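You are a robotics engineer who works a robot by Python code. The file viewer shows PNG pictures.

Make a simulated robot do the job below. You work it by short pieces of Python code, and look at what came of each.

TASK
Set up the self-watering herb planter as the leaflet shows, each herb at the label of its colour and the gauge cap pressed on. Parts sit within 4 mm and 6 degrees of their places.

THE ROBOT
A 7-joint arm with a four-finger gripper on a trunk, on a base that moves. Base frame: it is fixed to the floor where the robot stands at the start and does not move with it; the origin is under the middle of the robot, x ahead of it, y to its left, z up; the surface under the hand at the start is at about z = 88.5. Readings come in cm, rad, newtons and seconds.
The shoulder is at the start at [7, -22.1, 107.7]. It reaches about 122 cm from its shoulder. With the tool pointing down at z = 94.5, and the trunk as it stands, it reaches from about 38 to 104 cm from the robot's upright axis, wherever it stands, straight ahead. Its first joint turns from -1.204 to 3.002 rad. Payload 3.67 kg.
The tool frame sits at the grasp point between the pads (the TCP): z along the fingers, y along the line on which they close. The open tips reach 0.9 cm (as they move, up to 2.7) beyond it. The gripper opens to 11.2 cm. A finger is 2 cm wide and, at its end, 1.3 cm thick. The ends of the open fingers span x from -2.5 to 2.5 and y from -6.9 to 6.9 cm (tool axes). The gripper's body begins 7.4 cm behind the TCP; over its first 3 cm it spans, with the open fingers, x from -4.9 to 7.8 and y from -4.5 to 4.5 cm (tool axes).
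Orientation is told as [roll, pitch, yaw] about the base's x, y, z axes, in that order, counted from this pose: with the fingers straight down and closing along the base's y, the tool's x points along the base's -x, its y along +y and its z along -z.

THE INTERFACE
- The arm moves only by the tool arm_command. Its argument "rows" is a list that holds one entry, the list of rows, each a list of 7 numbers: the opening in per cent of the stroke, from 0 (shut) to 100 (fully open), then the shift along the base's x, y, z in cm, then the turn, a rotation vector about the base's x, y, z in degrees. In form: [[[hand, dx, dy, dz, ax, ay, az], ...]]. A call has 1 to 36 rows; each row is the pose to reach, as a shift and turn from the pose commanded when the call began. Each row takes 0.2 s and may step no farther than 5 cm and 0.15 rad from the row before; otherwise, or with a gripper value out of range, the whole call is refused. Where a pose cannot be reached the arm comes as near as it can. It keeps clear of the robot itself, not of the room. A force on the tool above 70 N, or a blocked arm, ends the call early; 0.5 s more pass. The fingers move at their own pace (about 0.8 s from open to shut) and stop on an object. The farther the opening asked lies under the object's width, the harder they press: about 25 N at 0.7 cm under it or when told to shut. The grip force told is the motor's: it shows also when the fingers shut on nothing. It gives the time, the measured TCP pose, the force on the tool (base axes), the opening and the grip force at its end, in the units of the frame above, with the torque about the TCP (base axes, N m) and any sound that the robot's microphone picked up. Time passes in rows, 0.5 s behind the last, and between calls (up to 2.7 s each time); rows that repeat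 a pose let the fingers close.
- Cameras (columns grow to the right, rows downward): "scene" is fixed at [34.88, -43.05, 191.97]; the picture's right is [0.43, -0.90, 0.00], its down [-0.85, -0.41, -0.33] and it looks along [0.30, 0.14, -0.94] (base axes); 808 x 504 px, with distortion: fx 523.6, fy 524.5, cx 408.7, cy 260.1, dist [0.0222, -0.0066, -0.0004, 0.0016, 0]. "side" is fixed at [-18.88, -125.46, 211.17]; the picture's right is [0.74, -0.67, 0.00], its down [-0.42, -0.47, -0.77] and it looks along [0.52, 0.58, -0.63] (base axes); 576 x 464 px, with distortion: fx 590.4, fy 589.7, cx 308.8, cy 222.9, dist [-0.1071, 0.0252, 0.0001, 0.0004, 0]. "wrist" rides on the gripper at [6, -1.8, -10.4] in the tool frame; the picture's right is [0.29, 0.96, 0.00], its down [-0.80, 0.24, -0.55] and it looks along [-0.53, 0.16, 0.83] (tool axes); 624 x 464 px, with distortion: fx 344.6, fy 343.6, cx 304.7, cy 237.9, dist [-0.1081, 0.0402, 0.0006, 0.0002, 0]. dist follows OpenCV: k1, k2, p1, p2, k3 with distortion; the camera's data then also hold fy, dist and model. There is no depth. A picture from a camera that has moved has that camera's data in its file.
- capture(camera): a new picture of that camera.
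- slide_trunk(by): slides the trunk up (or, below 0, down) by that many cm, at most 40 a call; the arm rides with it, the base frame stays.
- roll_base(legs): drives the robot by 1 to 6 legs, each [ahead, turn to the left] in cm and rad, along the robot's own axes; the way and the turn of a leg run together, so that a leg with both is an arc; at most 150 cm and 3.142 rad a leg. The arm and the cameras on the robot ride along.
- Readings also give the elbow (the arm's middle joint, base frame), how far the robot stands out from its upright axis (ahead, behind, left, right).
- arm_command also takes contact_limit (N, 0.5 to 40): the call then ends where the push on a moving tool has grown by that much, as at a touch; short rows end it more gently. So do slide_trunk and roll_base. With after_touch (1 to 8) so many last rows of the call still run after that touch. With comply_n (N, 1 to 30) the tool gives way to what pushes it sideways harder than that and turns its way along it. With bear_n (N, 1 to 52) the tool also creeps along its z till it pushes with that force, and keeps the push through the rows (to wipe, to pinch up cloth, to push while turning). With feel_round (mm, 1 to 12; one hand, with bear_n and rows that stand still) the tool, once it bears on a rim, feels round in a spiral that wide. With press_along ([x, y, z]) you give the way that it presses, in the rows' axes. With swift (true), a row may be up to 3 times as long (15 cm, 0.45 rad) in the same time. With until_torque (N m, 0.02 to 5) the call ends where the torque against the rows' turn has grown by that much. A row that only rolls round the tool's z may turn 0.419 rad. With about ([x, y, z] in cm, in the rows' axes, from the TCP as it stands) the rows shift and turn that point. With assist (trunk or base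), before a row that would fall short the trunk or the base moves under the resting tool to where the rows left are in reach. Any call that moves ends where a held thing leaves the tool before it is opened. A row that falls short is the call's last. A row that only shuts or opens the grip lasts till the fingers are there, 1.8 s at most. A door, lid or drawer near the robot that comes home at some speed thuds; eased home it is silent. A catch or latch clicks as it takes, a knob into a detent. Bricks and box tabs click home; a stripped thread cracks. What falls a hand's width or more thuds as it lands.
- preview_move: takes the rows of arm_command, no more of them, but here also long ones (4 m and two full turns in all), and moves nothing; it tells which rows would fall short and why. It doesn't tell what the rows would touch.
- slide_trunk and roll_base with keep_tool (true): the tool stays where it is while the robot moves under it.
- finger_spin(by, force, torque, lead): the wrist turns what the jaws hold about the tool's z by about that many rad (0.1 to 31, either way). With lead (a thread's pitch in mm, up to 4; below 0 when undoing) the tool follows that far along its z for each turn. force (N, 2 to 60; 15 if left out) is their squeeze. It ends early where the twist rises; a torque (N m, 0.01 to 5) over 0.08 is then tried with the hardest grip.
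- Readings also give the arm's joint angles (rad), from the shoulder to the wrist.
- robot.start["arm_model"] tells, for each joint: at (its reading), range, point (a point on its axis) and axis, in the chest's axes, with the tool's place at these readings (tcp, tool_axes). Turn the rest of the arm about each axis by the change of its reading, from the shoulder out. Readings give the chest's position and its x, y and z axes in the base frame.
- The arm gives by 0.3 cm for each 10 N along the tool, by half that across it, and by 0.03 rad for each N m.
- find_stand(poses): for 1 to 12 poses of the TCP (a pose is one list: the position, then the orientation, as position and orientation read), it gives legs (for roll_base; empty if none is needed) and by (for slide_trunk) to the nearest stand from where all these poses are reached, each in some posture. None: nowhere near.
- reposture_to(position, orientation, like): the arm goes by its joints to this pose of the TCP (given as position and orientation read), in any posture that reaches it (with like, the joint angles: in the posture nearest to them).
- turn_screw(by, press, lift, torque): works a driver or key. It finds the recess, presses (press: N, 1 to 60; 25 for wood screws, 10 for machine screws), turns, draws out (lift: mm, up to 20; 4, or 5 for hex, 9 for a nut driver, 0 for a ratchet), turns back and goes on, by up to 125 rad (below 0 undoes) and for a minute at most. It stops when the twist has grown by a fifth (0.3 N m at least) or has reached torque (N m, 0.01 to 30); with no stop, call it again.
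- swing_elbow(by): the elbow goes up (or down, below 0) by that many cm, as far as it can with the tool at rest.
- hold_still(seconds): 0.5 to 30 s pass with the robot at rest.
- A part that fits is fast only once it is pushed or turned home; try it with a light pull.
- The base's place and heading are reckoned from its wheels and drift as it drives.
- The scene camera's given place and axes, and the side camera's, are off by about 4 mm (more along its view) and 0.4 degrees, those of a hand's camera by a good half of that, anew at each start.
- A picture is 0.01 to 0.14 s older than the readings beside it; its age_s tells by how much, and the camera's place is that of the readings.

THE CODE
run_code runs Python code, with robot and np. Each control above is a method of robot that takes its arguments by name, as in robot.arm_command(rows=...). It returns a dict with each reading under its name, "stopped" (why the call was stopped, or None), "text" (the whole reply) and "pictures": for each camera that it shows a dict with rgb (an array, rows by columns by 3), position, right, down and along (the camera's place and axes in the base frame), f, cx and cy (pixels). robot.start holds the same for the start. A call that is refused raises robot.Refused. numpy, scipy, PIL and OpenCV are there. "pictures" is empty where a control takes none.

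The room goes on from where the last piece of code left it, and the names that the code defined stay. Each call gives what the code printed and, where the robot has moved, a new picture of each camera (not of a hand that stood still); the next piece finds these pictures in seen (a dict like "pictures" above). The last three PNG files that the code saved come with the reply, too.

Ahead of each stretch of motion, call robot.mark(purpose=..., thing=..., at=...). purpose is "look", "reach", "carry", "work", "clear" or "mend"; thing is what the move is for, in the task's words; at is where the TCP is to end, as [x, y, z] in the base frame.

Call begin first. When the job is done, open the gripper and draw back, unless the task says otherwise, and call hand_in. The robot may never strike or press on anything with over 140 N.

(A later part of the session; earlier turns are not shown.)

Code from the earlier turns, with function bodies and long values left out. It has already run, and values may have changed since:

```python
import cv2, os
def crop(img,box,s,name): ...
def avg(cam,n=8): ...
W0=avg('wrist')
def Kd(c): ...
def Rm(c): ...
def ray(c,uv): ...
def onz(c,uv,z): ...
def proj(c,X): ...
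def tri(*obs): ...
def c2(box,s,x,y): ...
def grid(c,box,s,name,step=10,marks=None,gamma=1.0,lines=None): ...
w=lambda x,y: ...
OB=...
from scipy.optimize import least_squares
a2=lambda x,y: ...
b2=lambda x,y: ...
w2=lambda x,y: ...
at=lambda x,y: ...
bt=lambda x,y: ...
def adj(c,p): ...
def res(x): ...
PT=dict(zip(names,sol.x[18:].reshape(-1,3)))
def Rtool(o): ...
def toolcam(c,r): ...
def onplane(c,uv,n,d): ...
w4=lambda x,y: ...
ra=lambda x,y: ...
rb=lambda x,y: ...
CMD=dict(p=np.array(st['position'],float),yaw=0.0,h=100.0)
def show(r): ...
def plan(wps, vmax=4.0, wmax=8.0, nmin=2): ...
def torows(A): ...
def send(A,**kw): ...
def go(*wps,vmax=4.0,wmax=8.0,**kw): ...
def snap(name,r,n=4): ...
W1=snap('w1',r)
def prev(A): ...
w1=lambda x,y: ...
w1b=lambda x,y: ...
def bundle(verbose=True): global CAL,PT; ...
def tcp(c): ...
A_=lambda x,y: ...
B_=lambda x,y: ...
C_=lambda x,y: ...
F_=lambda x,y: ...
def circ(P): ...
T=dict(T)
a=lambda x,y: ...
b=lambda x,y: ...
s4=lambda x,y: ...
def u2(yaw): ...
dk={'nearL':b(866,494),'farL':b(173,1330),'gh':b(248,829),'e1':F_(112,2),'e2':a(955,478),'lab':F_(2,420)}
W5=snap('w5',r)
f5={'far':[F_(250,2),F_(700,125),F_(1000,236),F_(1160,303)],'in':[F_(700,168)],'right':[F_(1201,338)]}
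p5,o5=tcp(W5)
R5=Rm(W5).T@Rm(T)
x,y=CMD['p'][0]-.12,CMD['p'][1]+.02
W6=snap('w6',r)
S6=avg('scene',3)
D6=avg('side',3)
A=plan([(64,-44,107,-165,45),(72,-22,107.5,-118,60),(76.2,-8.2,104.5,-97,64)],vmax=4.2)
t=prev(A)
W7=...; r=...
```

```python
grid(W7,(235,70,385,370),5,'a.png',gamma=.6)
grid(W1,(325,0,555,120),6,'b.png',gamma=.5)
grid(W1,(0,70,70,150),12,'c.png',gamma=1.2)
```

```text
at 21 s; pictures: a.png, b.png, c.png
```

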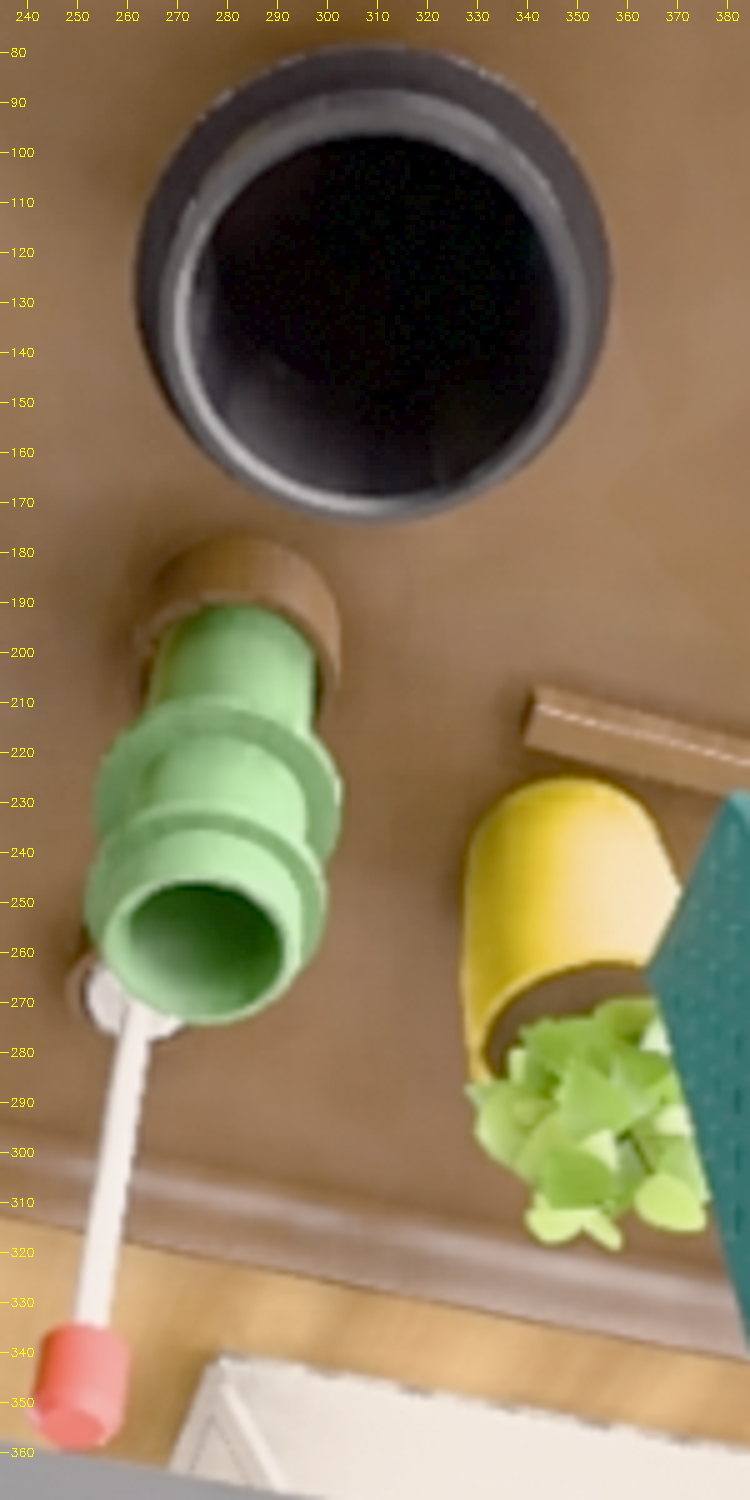

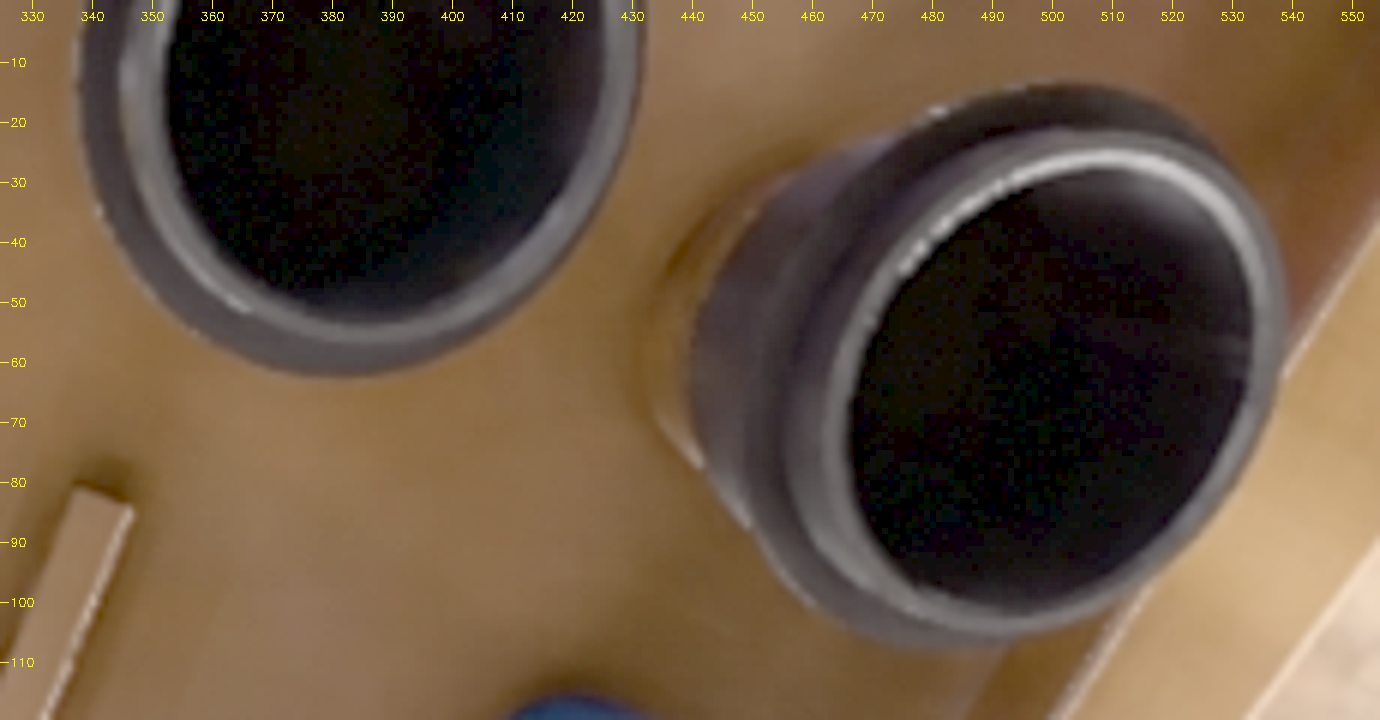

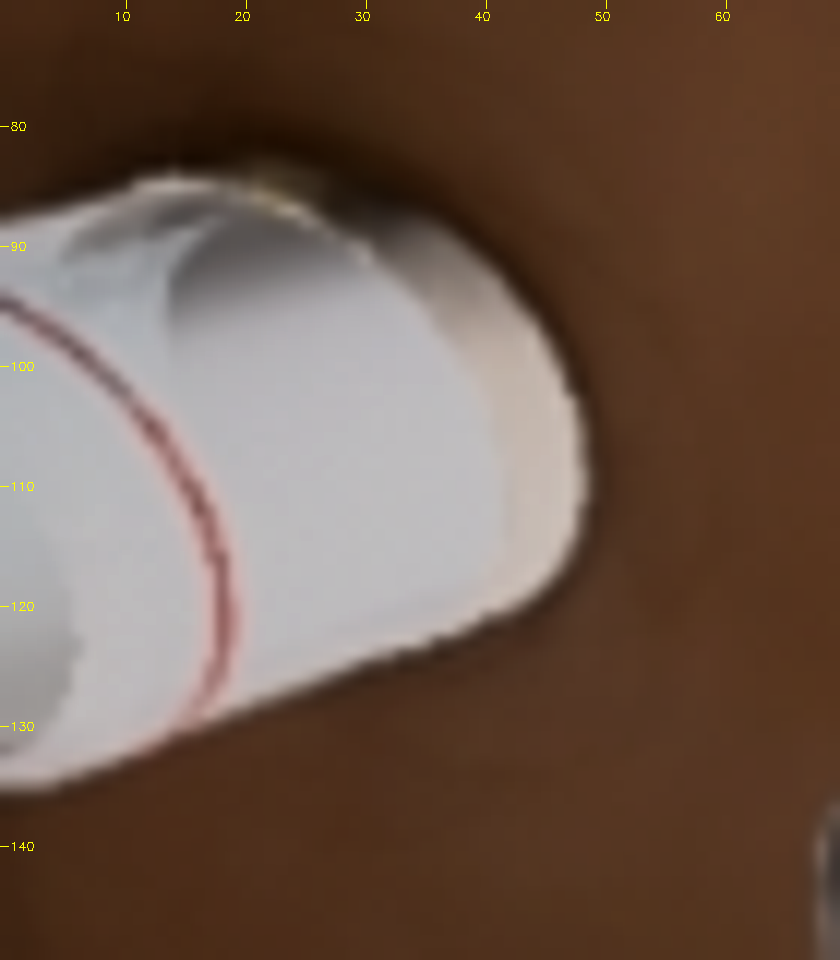

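```python
a=lambda x,y:c2((235,70),5,x,y); b=lambda x,y:c2((325,0),6,x,y)
def circ_at(c,pts,xy,z0):
    f=lambda p:np.linalg.norm(onz(c,pts,p[0])[:,:2]-xy,axis=1)-p[1]
    s=least_squares(f,[z0,2]); return np.round(s.x,2),round(s.fun.std(),3)
def circ_multi(obs,x0):
    f=lambda p:np.concatenate([np.linalg.norm(onz(c,pts,p[2])[:,:2]-p[:2],axis=1)-p[3] for c,pts in obs])
    s=least_squares(f,x0); return np.round(s.x,2),round(s.fun.std(),3)
Cin=[a(*p) for p in[(380,133),(255,180),(188,320),(235,435),(370,497),(505,445),(568,320),(510,190)]]
Ccol=[a(*p) for p in[(380,43),(205,115),(134,280),(160,395),(540,110),(612,280),(590,385)]]
Cneckbot=[a(*p) for p in[(380,88),(240,145),(162,290),(510,140),(585,290)]]
Cout=[a(*p) for p in[(370,520),(230,455),(172,320),(520,460)]]
Ain=[b(*p) for p in[(1110,166),(990,198),(890,300),(848,430),(890,560),(1000,614),(1130,565),(1230,440),(1253,330),(1205,205)]]
Acol=[b(*p) for p in[(1060,83),(935,108),(810,230),(745,440),(790,590),(900,643),(1190,120)]]
Aneckbot=[b(*p) for p in[(1090,126),(950,160),(830,290),(784,440),(830,560)]]
Ain0=[w2(*p) for p in[(995,587),(915,610),(887,675),(925,740),(1000,766),(1075,735),(1104,675),(1070,610)]]
Bin0=[w2(*p) for p in[(600,440),(520,465),(492,530),(530,605),(615,634),(690,610),(717,545),(680,470)]]
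Bin1=[b(*p) for p in[(180,10),(166,110),(210,235),(360,324),(500,270),(590,140),(604,20)]]
sA,e=circ_multi([(W1,Ain),(W0,Ain0)],[78,7,96,2]); print('A',sA,e)
sB,e=circ_multi([(W1,Bin1),(W0,Bin0)],[77,0,96,2]); print('B',sB,e)
print('A collar',circ_at(W1,Acol,sA[:2],95),'neckbot',circ_at(W1,Aneckbot,sA[:2],95))
for z in(95.8,96.1,96.4):
    cc=circ(onz(W7,Cin,z)); print(z,cc,'collar',circ_at(W7,Ccol,cc[0],95),'neck',circ_at(W7,Cneckbot,cc[0],95),'out',circ_at(W7,Cout,cc[0],95))
OB['cupC']['w7']=a(378,316); OB['tube']['w7']=a(205,947); OB['red']['w7']=a(82,1385); OB['rib1']['w7']=F_(1056,108)
OB['rib2']=dict(w1=w1b(694,169),w7=F_(848,22)); 
OB['rib3']=dict(w1=w1b(292,12)) ; OB.pop('rib3')
bundle(False)
for n in('cupA','cupB','cupC','tube','red','floatb','captop','rib1','rib2','yellow','blue','purple'): print(n,PT[n])
```

```text
A [78.22  7.2  96.02  2.02] 0.075
B [77.43 -0.19 96.    2.01] 0.05
A collar (array([94.88,  2.77]), np.float64(0.078)) neckbot (array([95.32,  2.42]), np.float64(0.045))
95.8 (array([76.45, -7.45]), np.float64(2.067), 0.025) collar (array([94.71,  2.79]), np.float64(0.028)) neck (array([95.27,  2.4 ]), np.float64(0.031)) out (array([95.98,  2.25]), np.float64(0.017))
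96.1 (array([76.43, -7.36]), np.float64(2.034), 0.025) collar (array([95.02,  2.75]), np.float64(0.028)) neck (array([95.57,  2.36]), np.float64(0.031)) out (array([96.28,  2.21]), np.float64(0.017))
96.4 (array([76.41, -7.28]), np.float64(2.002), 0.024) collar (array([95.34,  2.71]), np.float64(0.028)) neck (array([95.88,  2.32]), np.float64(0.03)) out (array([96.58,  2.17]), np.float64(0.017))
[ 0.08  0.2  -0.42] [ 0.19 -0.14  0.33]
[-0.05  0.09  0.04] [ 0.22 -0.27 -0.15]
[0.04 0.09 0.09] [ 0.09  0.05 -0.42]
2.989263834745467 0.7193228916125248
cupA [78.23  7.17 96.18]
cupB [77.48 -0.06 95.99]
cupC [76.53 -7.45 95.96]
tube [ 75.62 -14.97  97.79]
red [ 74.74 -21.93  99.11]
floatb [ 74.68 -21.99  90.62]
captop [ 89.45 -25.78  93.45]
rib1 [90.33 -1.31 89.93]
rib2 [82.39 -0.38 90.55]
yellow [ 81.95 -18.66  94.5 ]
blue [85.08  7.   94.39]
purple [70.35  8.05 94.56]
at 21 s; pictures: none, as the robot has not moved
```

```python
r=go((76.38,-7.4,101.6,-97,52),(76.38,-7.35,99.9,-97,47),vmax=2.2)
W8=snap('w8',r); print(tcp(W8))
grid(W8,(200,50,440,330),4,'a.png',gamma=.6)
```

```text
pos [76.31, -7.41, 99.9] ori [  0.     0.23 -97.17] F [0.9, -0.3, -0.4] T [-0.04, -0.03, -0.01] w 5.28 gf 0.4 q [2.592, -0.208, 0.086, 1.679, 0.171, -0.901, 1.773] stop None | cmd [76.38 -7.35 99.9 ] -97.0
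  > joints allow a turn about the tool's z of: [0.175, -5.76]
w8 cam in tool [  6.12  -1.85 -10.25]
(array([76.24, -7.29, 99.75]), array([ -0.15,   0.17, -97.17]))
at 23 s; pictures: scene, wrist, side, a.png
```

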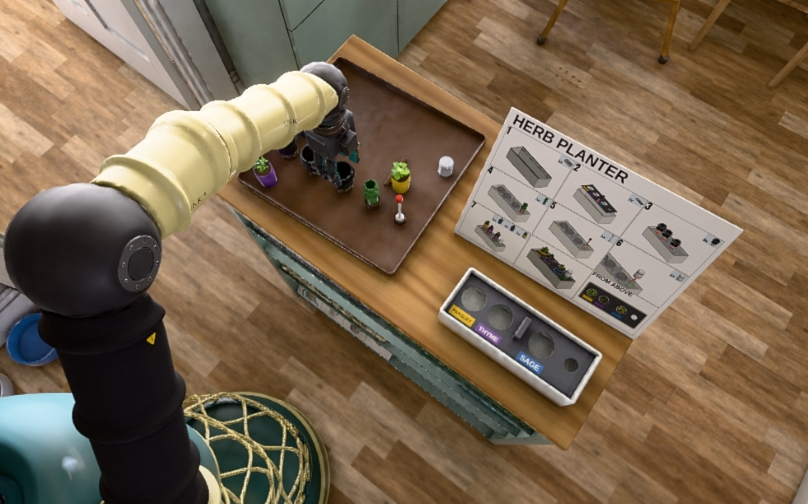

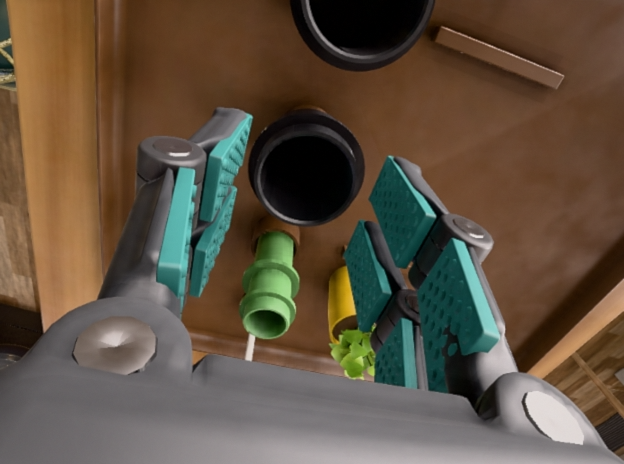

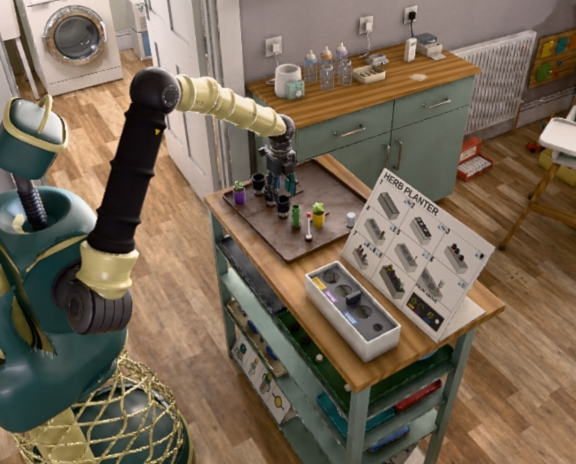

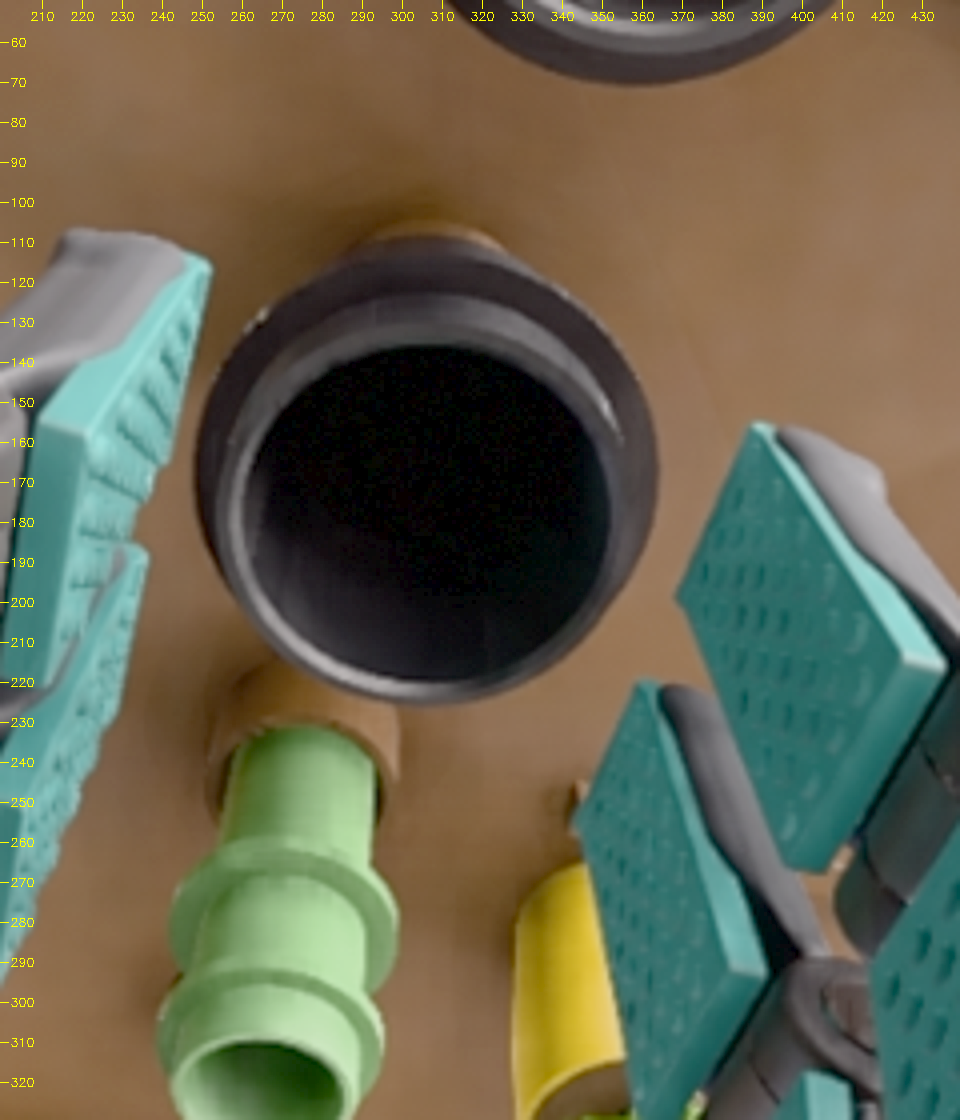

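```python
b=lambda x,y:c2((200,50),4,x,y)
Cin8=[b(*p) for p in[(430,345),(305,385),(245,490),(275,610),(420,682),(560,622),(611,515),(560,395)]]
Ccol8=[b(*p) for p in[(430,250),(265,315),(195,470),(210,560),(570,300),(658,460),(640,555)]]
Cnb8=[b(*p) for p in[(430,295),(290,345),(230,440),(560,345),(622,435)]]
Cout8=[b(*p) for p in[(430,703),(300,665),(228,560),(570,650)]]
s,e=circ_multi([(W7,Cin),(W8,Cin8)],[76,-7,96,2]); print(s,e)
for z in(95.9,96.1):
    cc=circ(onz(W8,Cin8,z)); print(z,cc,'collar',circ_at(W8,Ccol8,cc[0],95),'neck',circ_at(W8,Cnb8,cc[0],95),'out',circ(onz(W8,Cout8,z)))
pads8=[b(212,268),b(152,495),b(148,556),b(754,424),b(678,596),b(641,683),b(574,828)]
for z in(2.4,2.65): print(z,np.array([onplane(T,p,(0,0,1),z) for p in pads8])[:,:2].round(2).tolist())
```

```text
[76.4  -7.51 95.63  2.09] 0.052
95.9 (array([76.31, -7.39]), np.float64(2.053), 0.021) collar (array([94.89,  2.76]), np.float64(0.022)) neck (array([95.16,  2.36]), np.float64(0.011)) out (array([76.33, -7.47]), np.float64(2.296), 0.009)
96.1 (array([76.3, -7.3]), np.float64(2.025), 0.021) collar (array([95.11,  2.72]), np.float64(0.021)) neck (array([95.37,  2.32]), np.float64(0.01)) out (array([76.32, -7.38]), np.float64(2.263), 0.009)
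2.4 [[2.41, -2.72], [0.04, -2.81], [-0.64, -2.73], [2.46, 2.65], [0.5, 2.65], [-0.6, 2.67], [-2.66, 2.65]]
2.65 [[2.34, -2.74], [-0.08, -2.83], [-0.77, -2.74], [2.39, 2.73], [0.39, 2.74], [-0.73, 2.76], [-2.82, 2.74]]
at 23 s; pictures: none, as the robot has not moved
```

```python
x,y=76.47,-7.41
A=[[x,y,z,-97,44] for z in (99.5,99.1,98.75,98.45,98.2,98.0,97.8,97.6,97.4)]
r=send(A,contact_limit=2.5)
W9=snap('w9',r); print(tcp(W9))
grid(W9,(200,50,440,330),4,'a.png',gamma=.6)
```

```text
pos [76.42, -7.59, 97.62] ori [ -0.11   0.23 -97.17] F [-0.4, -0.8, 0.5] T [-0.03, -0.01, 0.02] w 4.88 gf 0.1 q [2.564, -0.209, 0.082, 1.689, 0.175, -0.862, 1.766] stop stopped in row 9: the force on the tool changed by as much as was asked; the commanded pose now lies on the row's line, as far along as the tool got | cmd [76.42 -7.59 97.62] -97.17364205418761
  > joints allow a turn about the tool's z of: [0.0, -5.76]
  > stopped in row 9: the force on the tool changed by as much as was asked; the commanded pose now lies on the row's line, as far along as the tool got
w9 cam in tool [  6.21  -1.74 -10.16]
(array([76.49, -7.41, 97.39]), array([ -0.22,   0.08, -97.06]))
at 25 s; pictures: scene, wrist, side, a.png
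```

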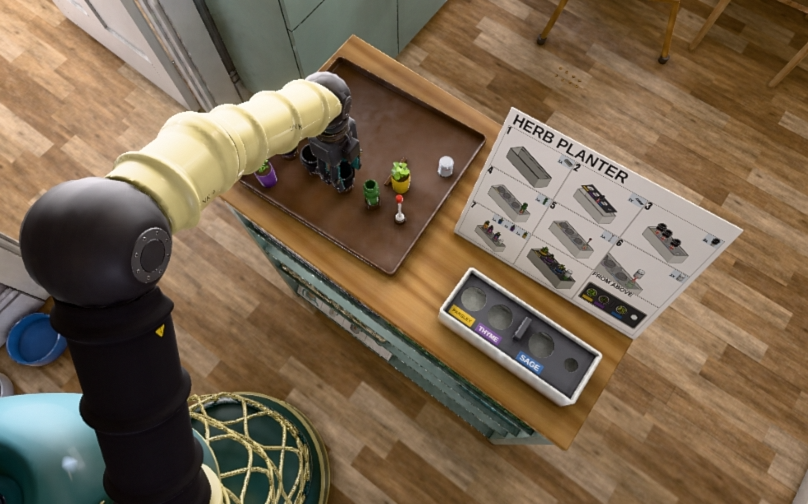

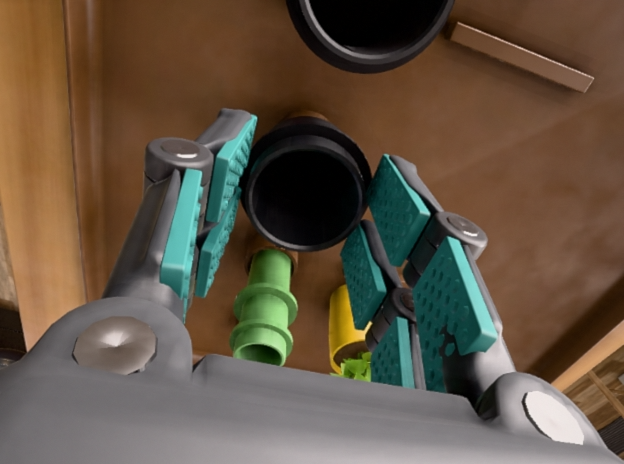

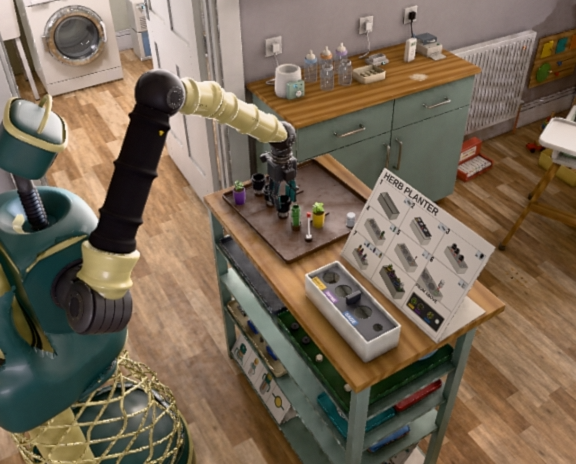

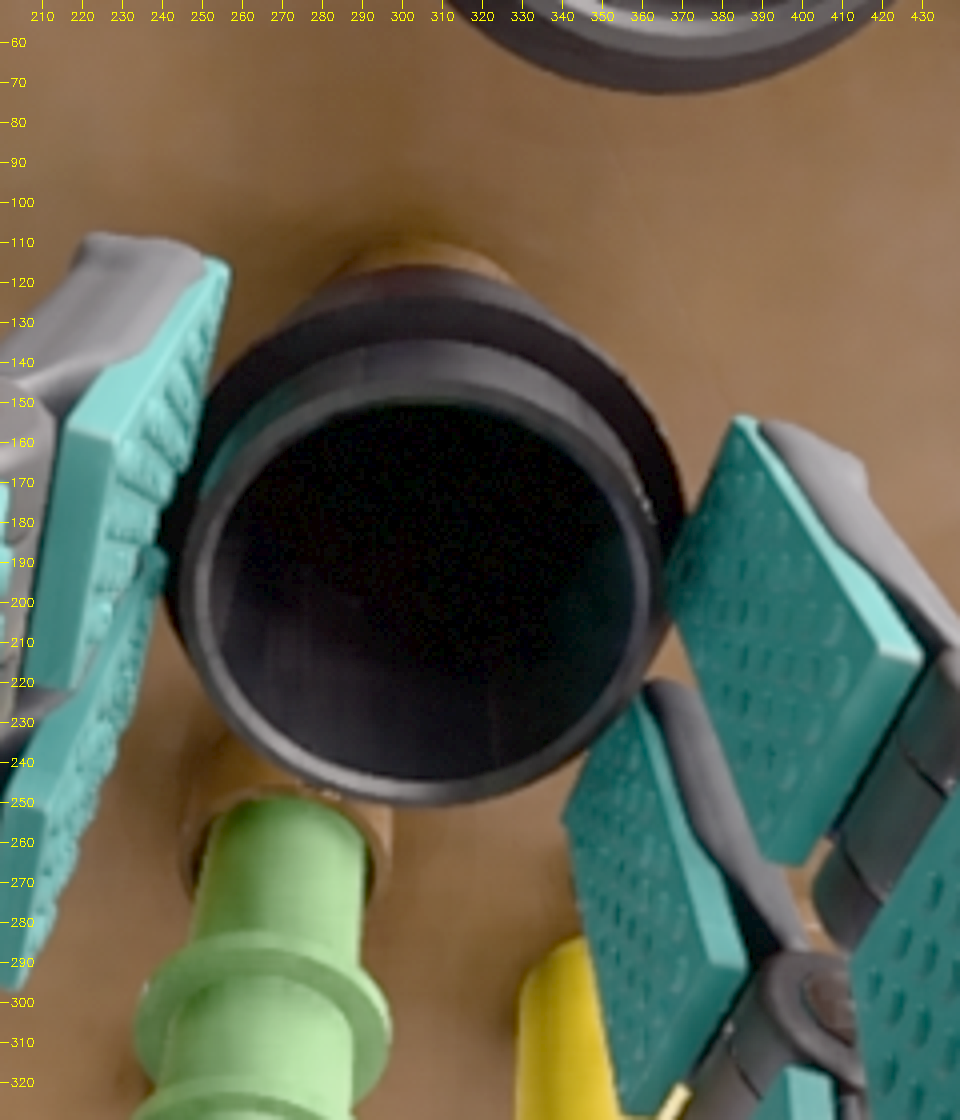

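```python
CMD['p']=np.array([x,y,97.58]); CMD['yaw']=-97
p6,o6=tcp(W6); R6=Rm(W6).T@Rm(T)
HOLE={k:(p6+R6@np.array([.23,v,3.25])) for k,v in dict(g=10.65,sage=4.38,thy=-4.58,par=-10.53).items()}; print(HOLE)
r=send([[x,y,97.58,-97,34]])
Wg=snap('g1',r)
robot.mark(purpose='carry',thing='first wick cup',at=[61.6,-57.9,98.0])
r=go((x,y,100,-97,34),(x-.1,y,102.5,-97,34),vmax=2.2)
W10=snap('w10',r); print(tcp(W10))
grid(Wg,(200,50,440,330),4,'a.png',gamma=.6)
grid(W10,(200,50,440,330),4,'b.png',gamma=.6)
D10=avg('side',3); grid(D10,(250,150,330,245),12,'c.png',gamma=.7)
```

```text
{'g': array([ 60.51, -64.07,  95.23]), 'sage': array([ 61.57, -57.89,  95.23]), 'thy': array([ 63.08, -49.06,  95.23]), 'par': array([ 64.08, -43.19,  95.22])}
pos [76.41, -7.55, 97.66] ori [  0.06   0.11 -97.17] F [-0.3, -1.1, 2.3] T [-0.06, -0.07, 0.01] w 4.48 gf 18.9 q [2.564, -0.211, 0.082, 1.689, 0.175, -0.862, 1.768] stop None | cmd [76.47 -7.41 97.58] -97.0
  > mean force: [0.01, -0.13, 2.15]
  > joints allow a turn about the tool's z of: [0.0, -5.76]
g1 cam in tool [  6.03  -1.67 -10.08]
pos [76.39, -7.45, 102.4] ori [  0.     0.23 -97.17] F [-0.5, -1.1, -0.1] T [-0.01, 0.01, 0.0] w 4.48 gf 19.4 q [2.616, -0.208, 0.079, 1.663, 0.176, -0.942, 1.766] stop None | cmd [ 76.37  -7.41 102.5 ] -97.0
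  > joints allow a turn about the tool's z of: [0.175, -5.76]
w10 cam in tool [  5.97  -1.66 -10.22]
(array([ 76.49,  -7.5 , 102.21]), array([ -0.22,   0.18, -97.12]))
at 27 s; pictures: scene, wrist, side, a.png, b.png, c.png
```

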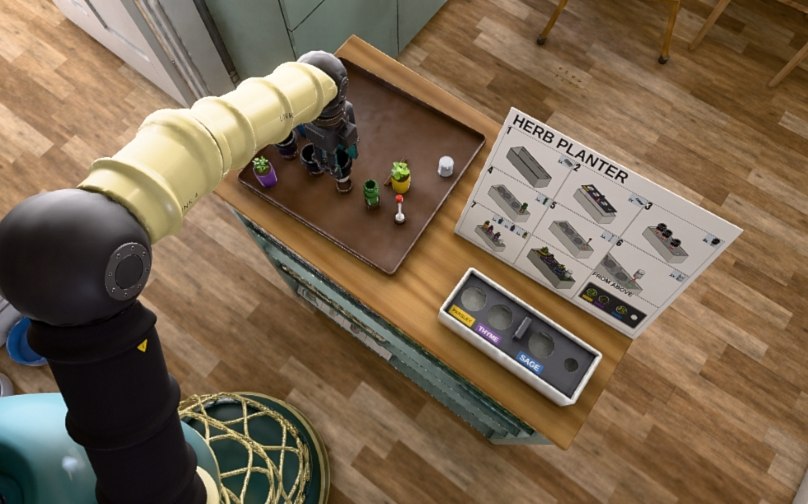

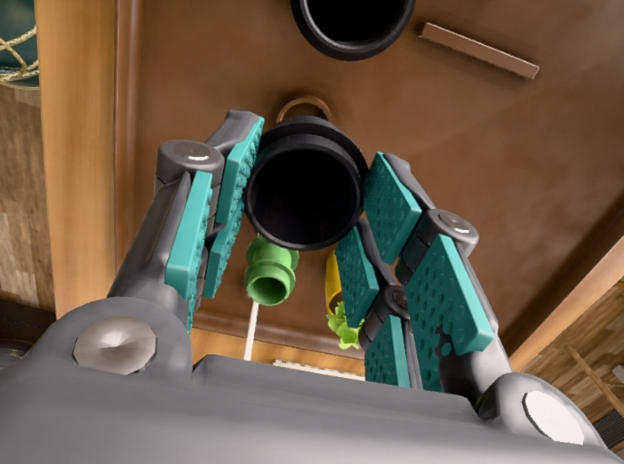

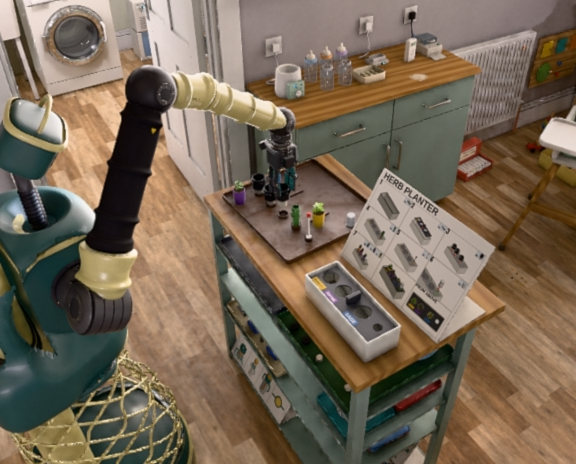

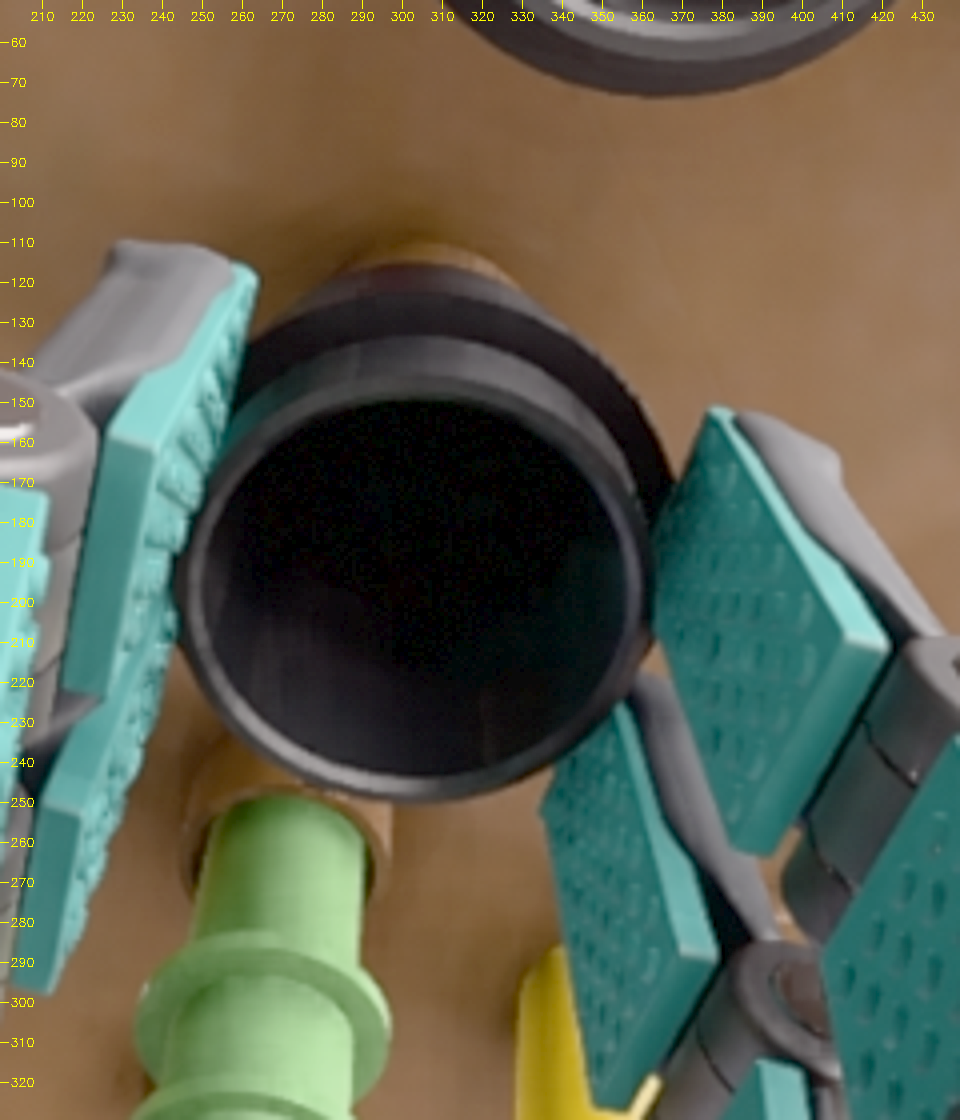

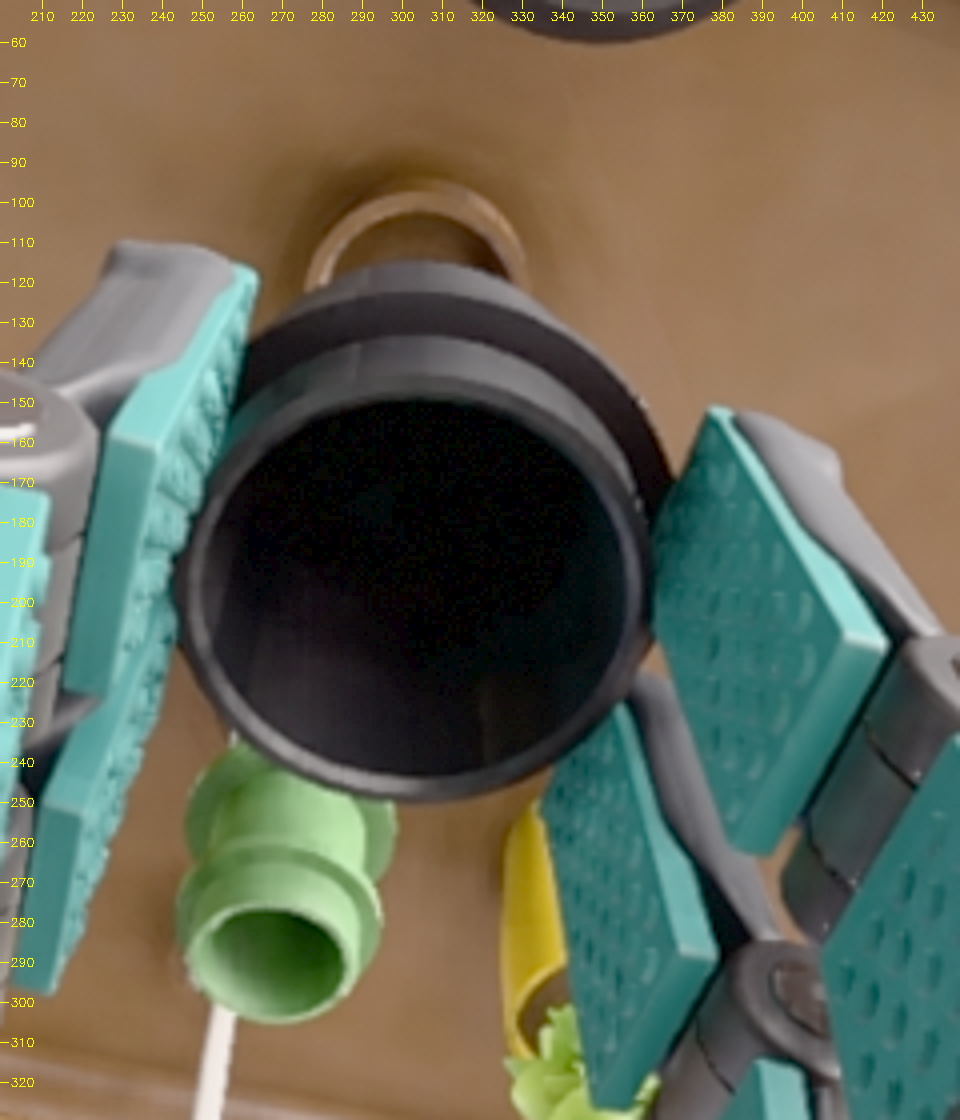

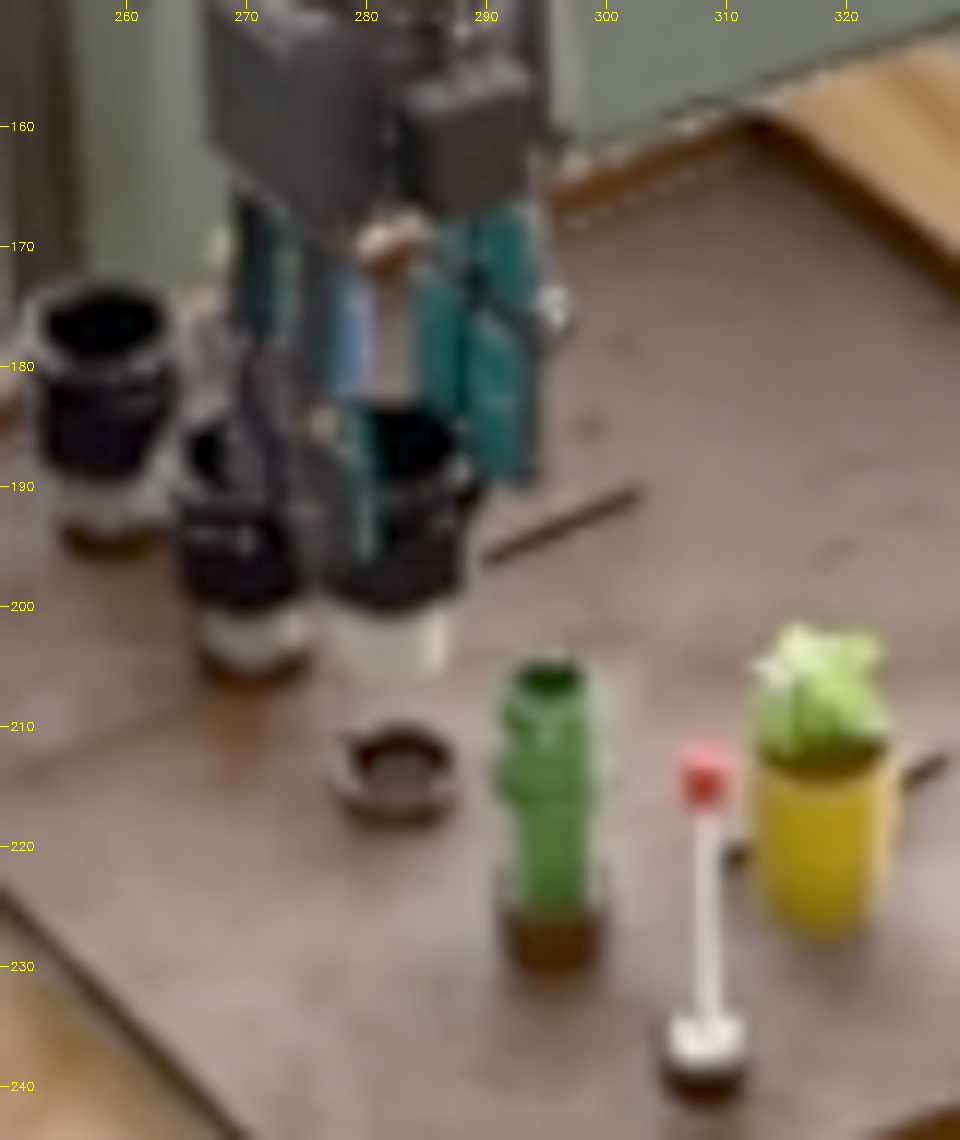

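```python
def circ_tool(pts,z):
    P=np.array([onplane(T,p,(0,0,1),z) for p in pts]); return circ(P)
CinH=[b(*p) for p in[(420,398),(280,445),(207,560),(245,690),(420,775),(570,712),(627,590),(575,460)]]
for z in(1.45,1.6): print(z,circ_tool(CinH,z))
A=plan([(74.5,-9,107,-97,34),(69,-21,109.5,-98,34),(63.5,-46.5,108.3,-99.7,34)],vmax=4)
r=send(A); W11=snap('w11',r); print(tcp(W11))
def ring(c,xyz,r,n=48): t=np.linspace(0,2*np.pi,n); return proj(c,np.array(xyz)+np.c_[r*np.cos(t),r*np.sin(t),0*t])
grid(W11,(180,0,460,380),4,'a.png',gamma=.8,lines=[ring(W11,HOLE[k],2.41 if k!='g' else 1.3) for k in HOLE])
```

```text
1.45 (array([ 0.13, -0.07]), np.float64(2.023), 0.016)
1.6 (array([ 0.06, -0.05]), np.float64(2.048), 0.016)
pos [63.44, -46.49, 108.21] ori [  0.17   0.   -99.52] F [0.3, 0.4, -0.2] T [-0.01, 0.02, -0.01] w 4.48 gf 19.3 q [2.859, 0.19, -0.339, 1.869, -0.096, -0.942, 1.415] stop None | cmd [ 63.5 -46.5 108.3] -99.7
  > joints allow a turn about the tool's z of: [2.094, -5.236]
w11 cam in tool [  6.    -1.73 -10.28]
(array([ 63.5 , -46.5 , 108.08]), array([  0.14,   0.01, -99.55]))
at 31 s; pictures: scene, wrist, side, a.png
```

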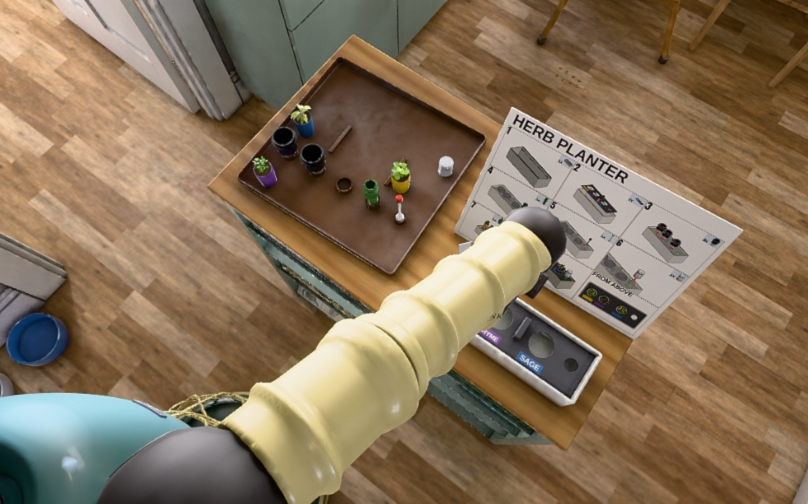

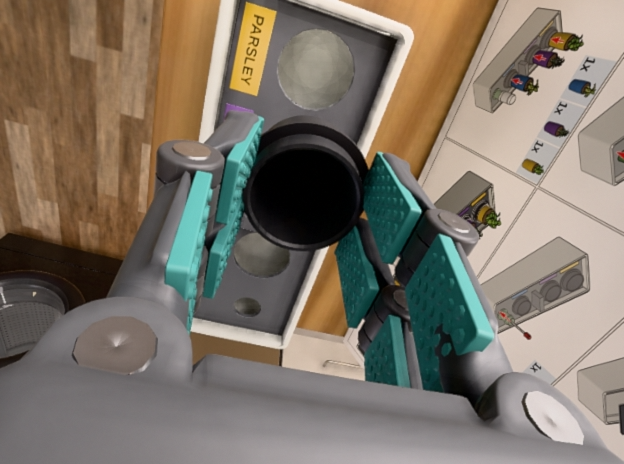

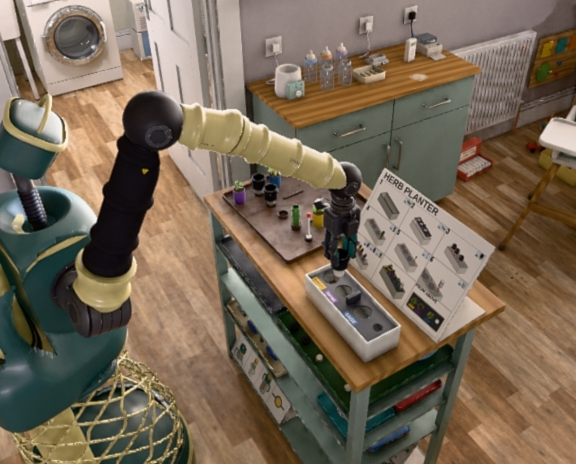

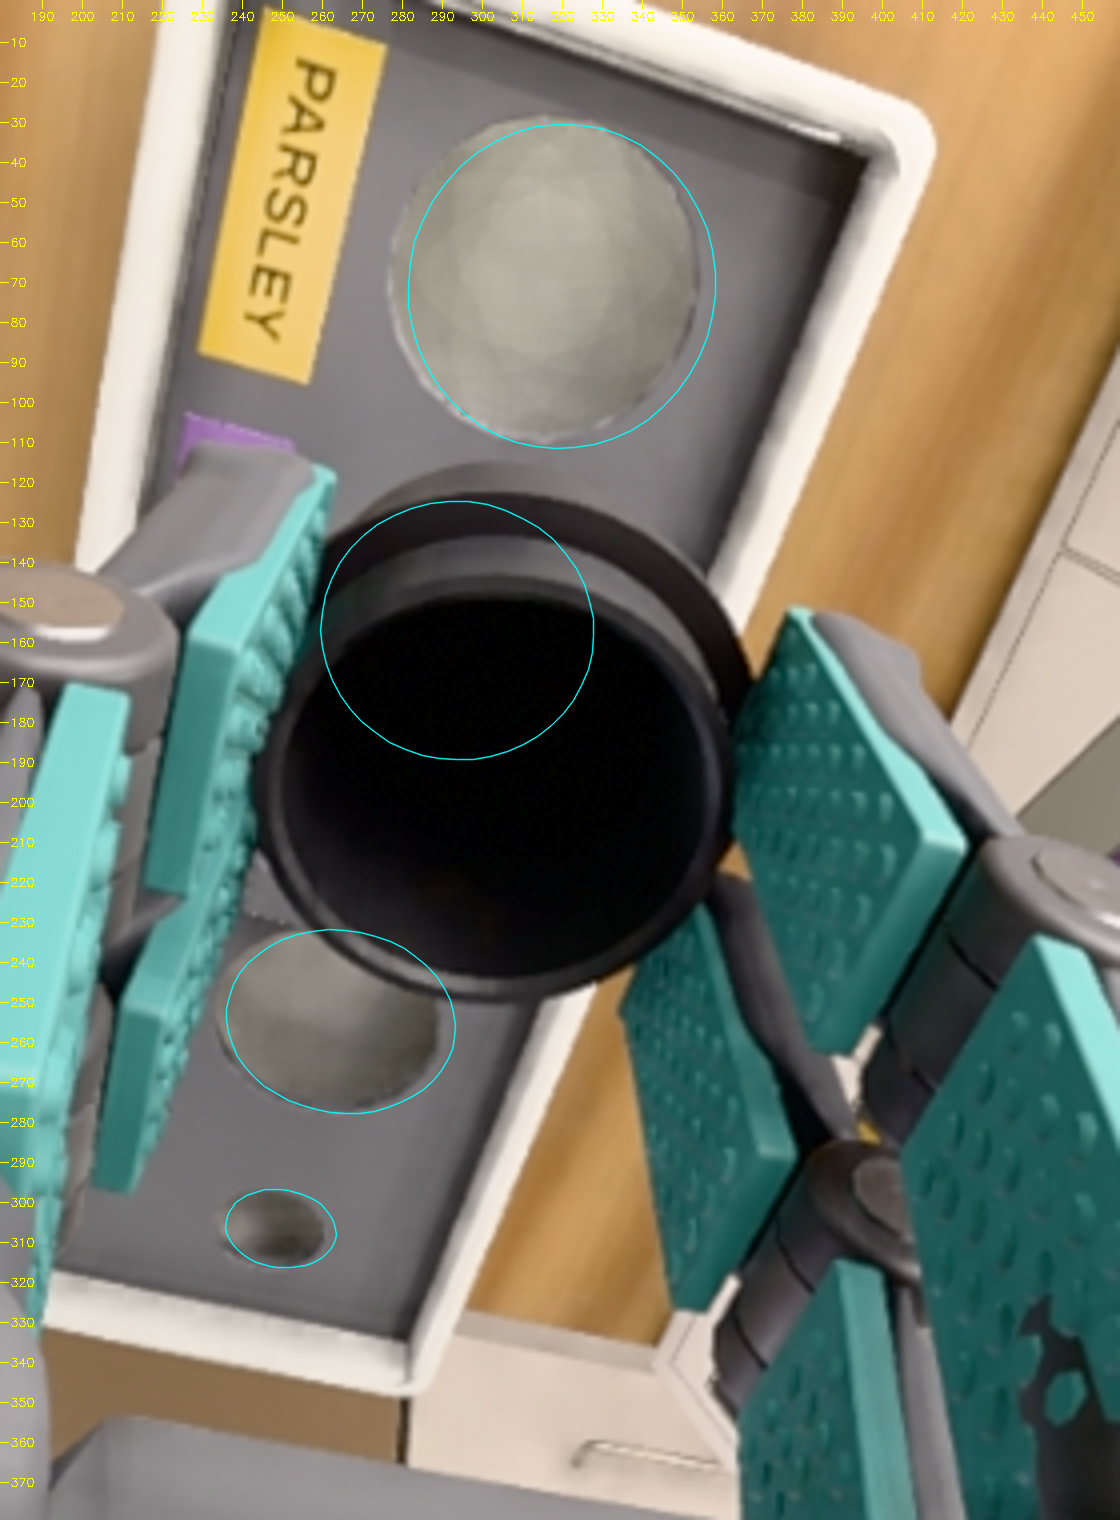

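```python
from scipy.ndimage import map_coordinates, gaussian_filter
def ortho(c,ctr,z,half=(7,16),s=40,yaw=-9.6):
    U=u2(yaw); xs=np.arange(-half[0],half[0],1/s); ys=np.arange(half[1],-half[1],-1/s)
    X,Y=np.meshgrid(xs,ys); Pw=np.array(ctr[:2])+X.reshape(-1,1)*U[0]+Y.reshape(-1,1)*U[1]
    uv=proj(c,np.c_[Pw,np.full(len(Pw),z)]).reshape(*X.shape,2).astype(np.float32)
    im=cv2.remap(c['rgb'],uv[...,0],uv[...,1],cv2.INTER_CUBIC)
    return im
b=lambda x,y:c2((180,0),4,x,y)
H11={'par':[b(*p) for p in[(545,114),(435,165),(387,280),(430,400),(545,445),(655,395),(700,280),(660,165)]],
'sage':[b(*p) for p in[(300,931),(240,958),(215,1015),(250,1080),(335,1109),(410,1085),(442,1025)]],
'g':[b(*p) for p in[(268,1189),(218,1225),(275,1269),(328,1233),(235,1198),(315,1257)]]}
for z in(95.0,95.25,95.5):
    o={k:circ(onz(W11,v,z)) for k,v in H11.items()}; print(z,o,np.linalg.norm(o['par'][0]-o['g'][0]))
```

```text
95.0 {'par': (array([ 63.8 , -43.18]), np.float64(2.478), 0.021), 'sage': (array([ 61.29, -58.03]), np.float64(2.392), 0.015), 'g': (array([ 60.31, -64.36]), np.float64(1.32), 0.014)} 21.470449568255074
95.25 {'par': (array([ 63.79, -43.14]), np.float64(2.452), 0.021), 'sage': (array([ 61.31, -57.84]), np.float64(2.366), 0.015), 'g': (array([ 60.33, -64.1 ]), np.float64(1.306), 0.014)} 21.241845974043738
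95.5 {'par': (array([ 63.78, -43.11]), np.float64(2.425), 0.021), 'sage': (array([ 61.32, -57.66]), np.float64(2.341), 0.015), 'g': (array([ 60.36, -63.85]), np.float64(1.292), 0.014)} 21.013242379834047
at 31 s; pictures: none, as the robot has not moved
```

```python
HOLE={'par':np.array([63.79,-43.14,95.27]),'thy':np.array([62.82,-49.02,95.27]),'sage':np.array([61.31,-57.84,95.27]),'g':np.array([60.33,-64.08,95.27])}
x,y=61.35,-57.92
r=go((x+.1,y+.7,107.6,-99.6,34),(x,y,105,-99.6,34),(x,y,102.9,-99.6,34),vmax=3)
W12=snap('w12',r); print(tcp(W12))
grid(W12,(180,0,460,380),4,'a.png',gamma=.8,lines=[ring(W12,HOLE[k],2.41 if k!='g' else 1.3) for k in HOLE])
D12=avg('side',3); grid(D12,(320,255,410,345),12,'c.png',gamma=.7)
```

```text
pos [61.13, -57.91, 102.74] ori [  0.17   0.11 -99.52] F [0.5, -0.5, -0.7] T [0.0, 0.0, -0.04] w 4.48 gf 19.3 q [2.819, 0.34, -0.456, 1.822, -0.187, -0.885, 1.314] stop None | cmd [ 61.35 -57.92 102.9 ] -99.6
  > joints allow a turn about the tool's z of: [2.618, -4.712]
w12 cam in tool [  5.98  -1.72 -10.41]
(array([ 61.18, -57.94, 102.75]), array([  0.02,   0.1 , -99.51]))
at 34 s; pictures: scene, wrist, side, a.png, c.png
```

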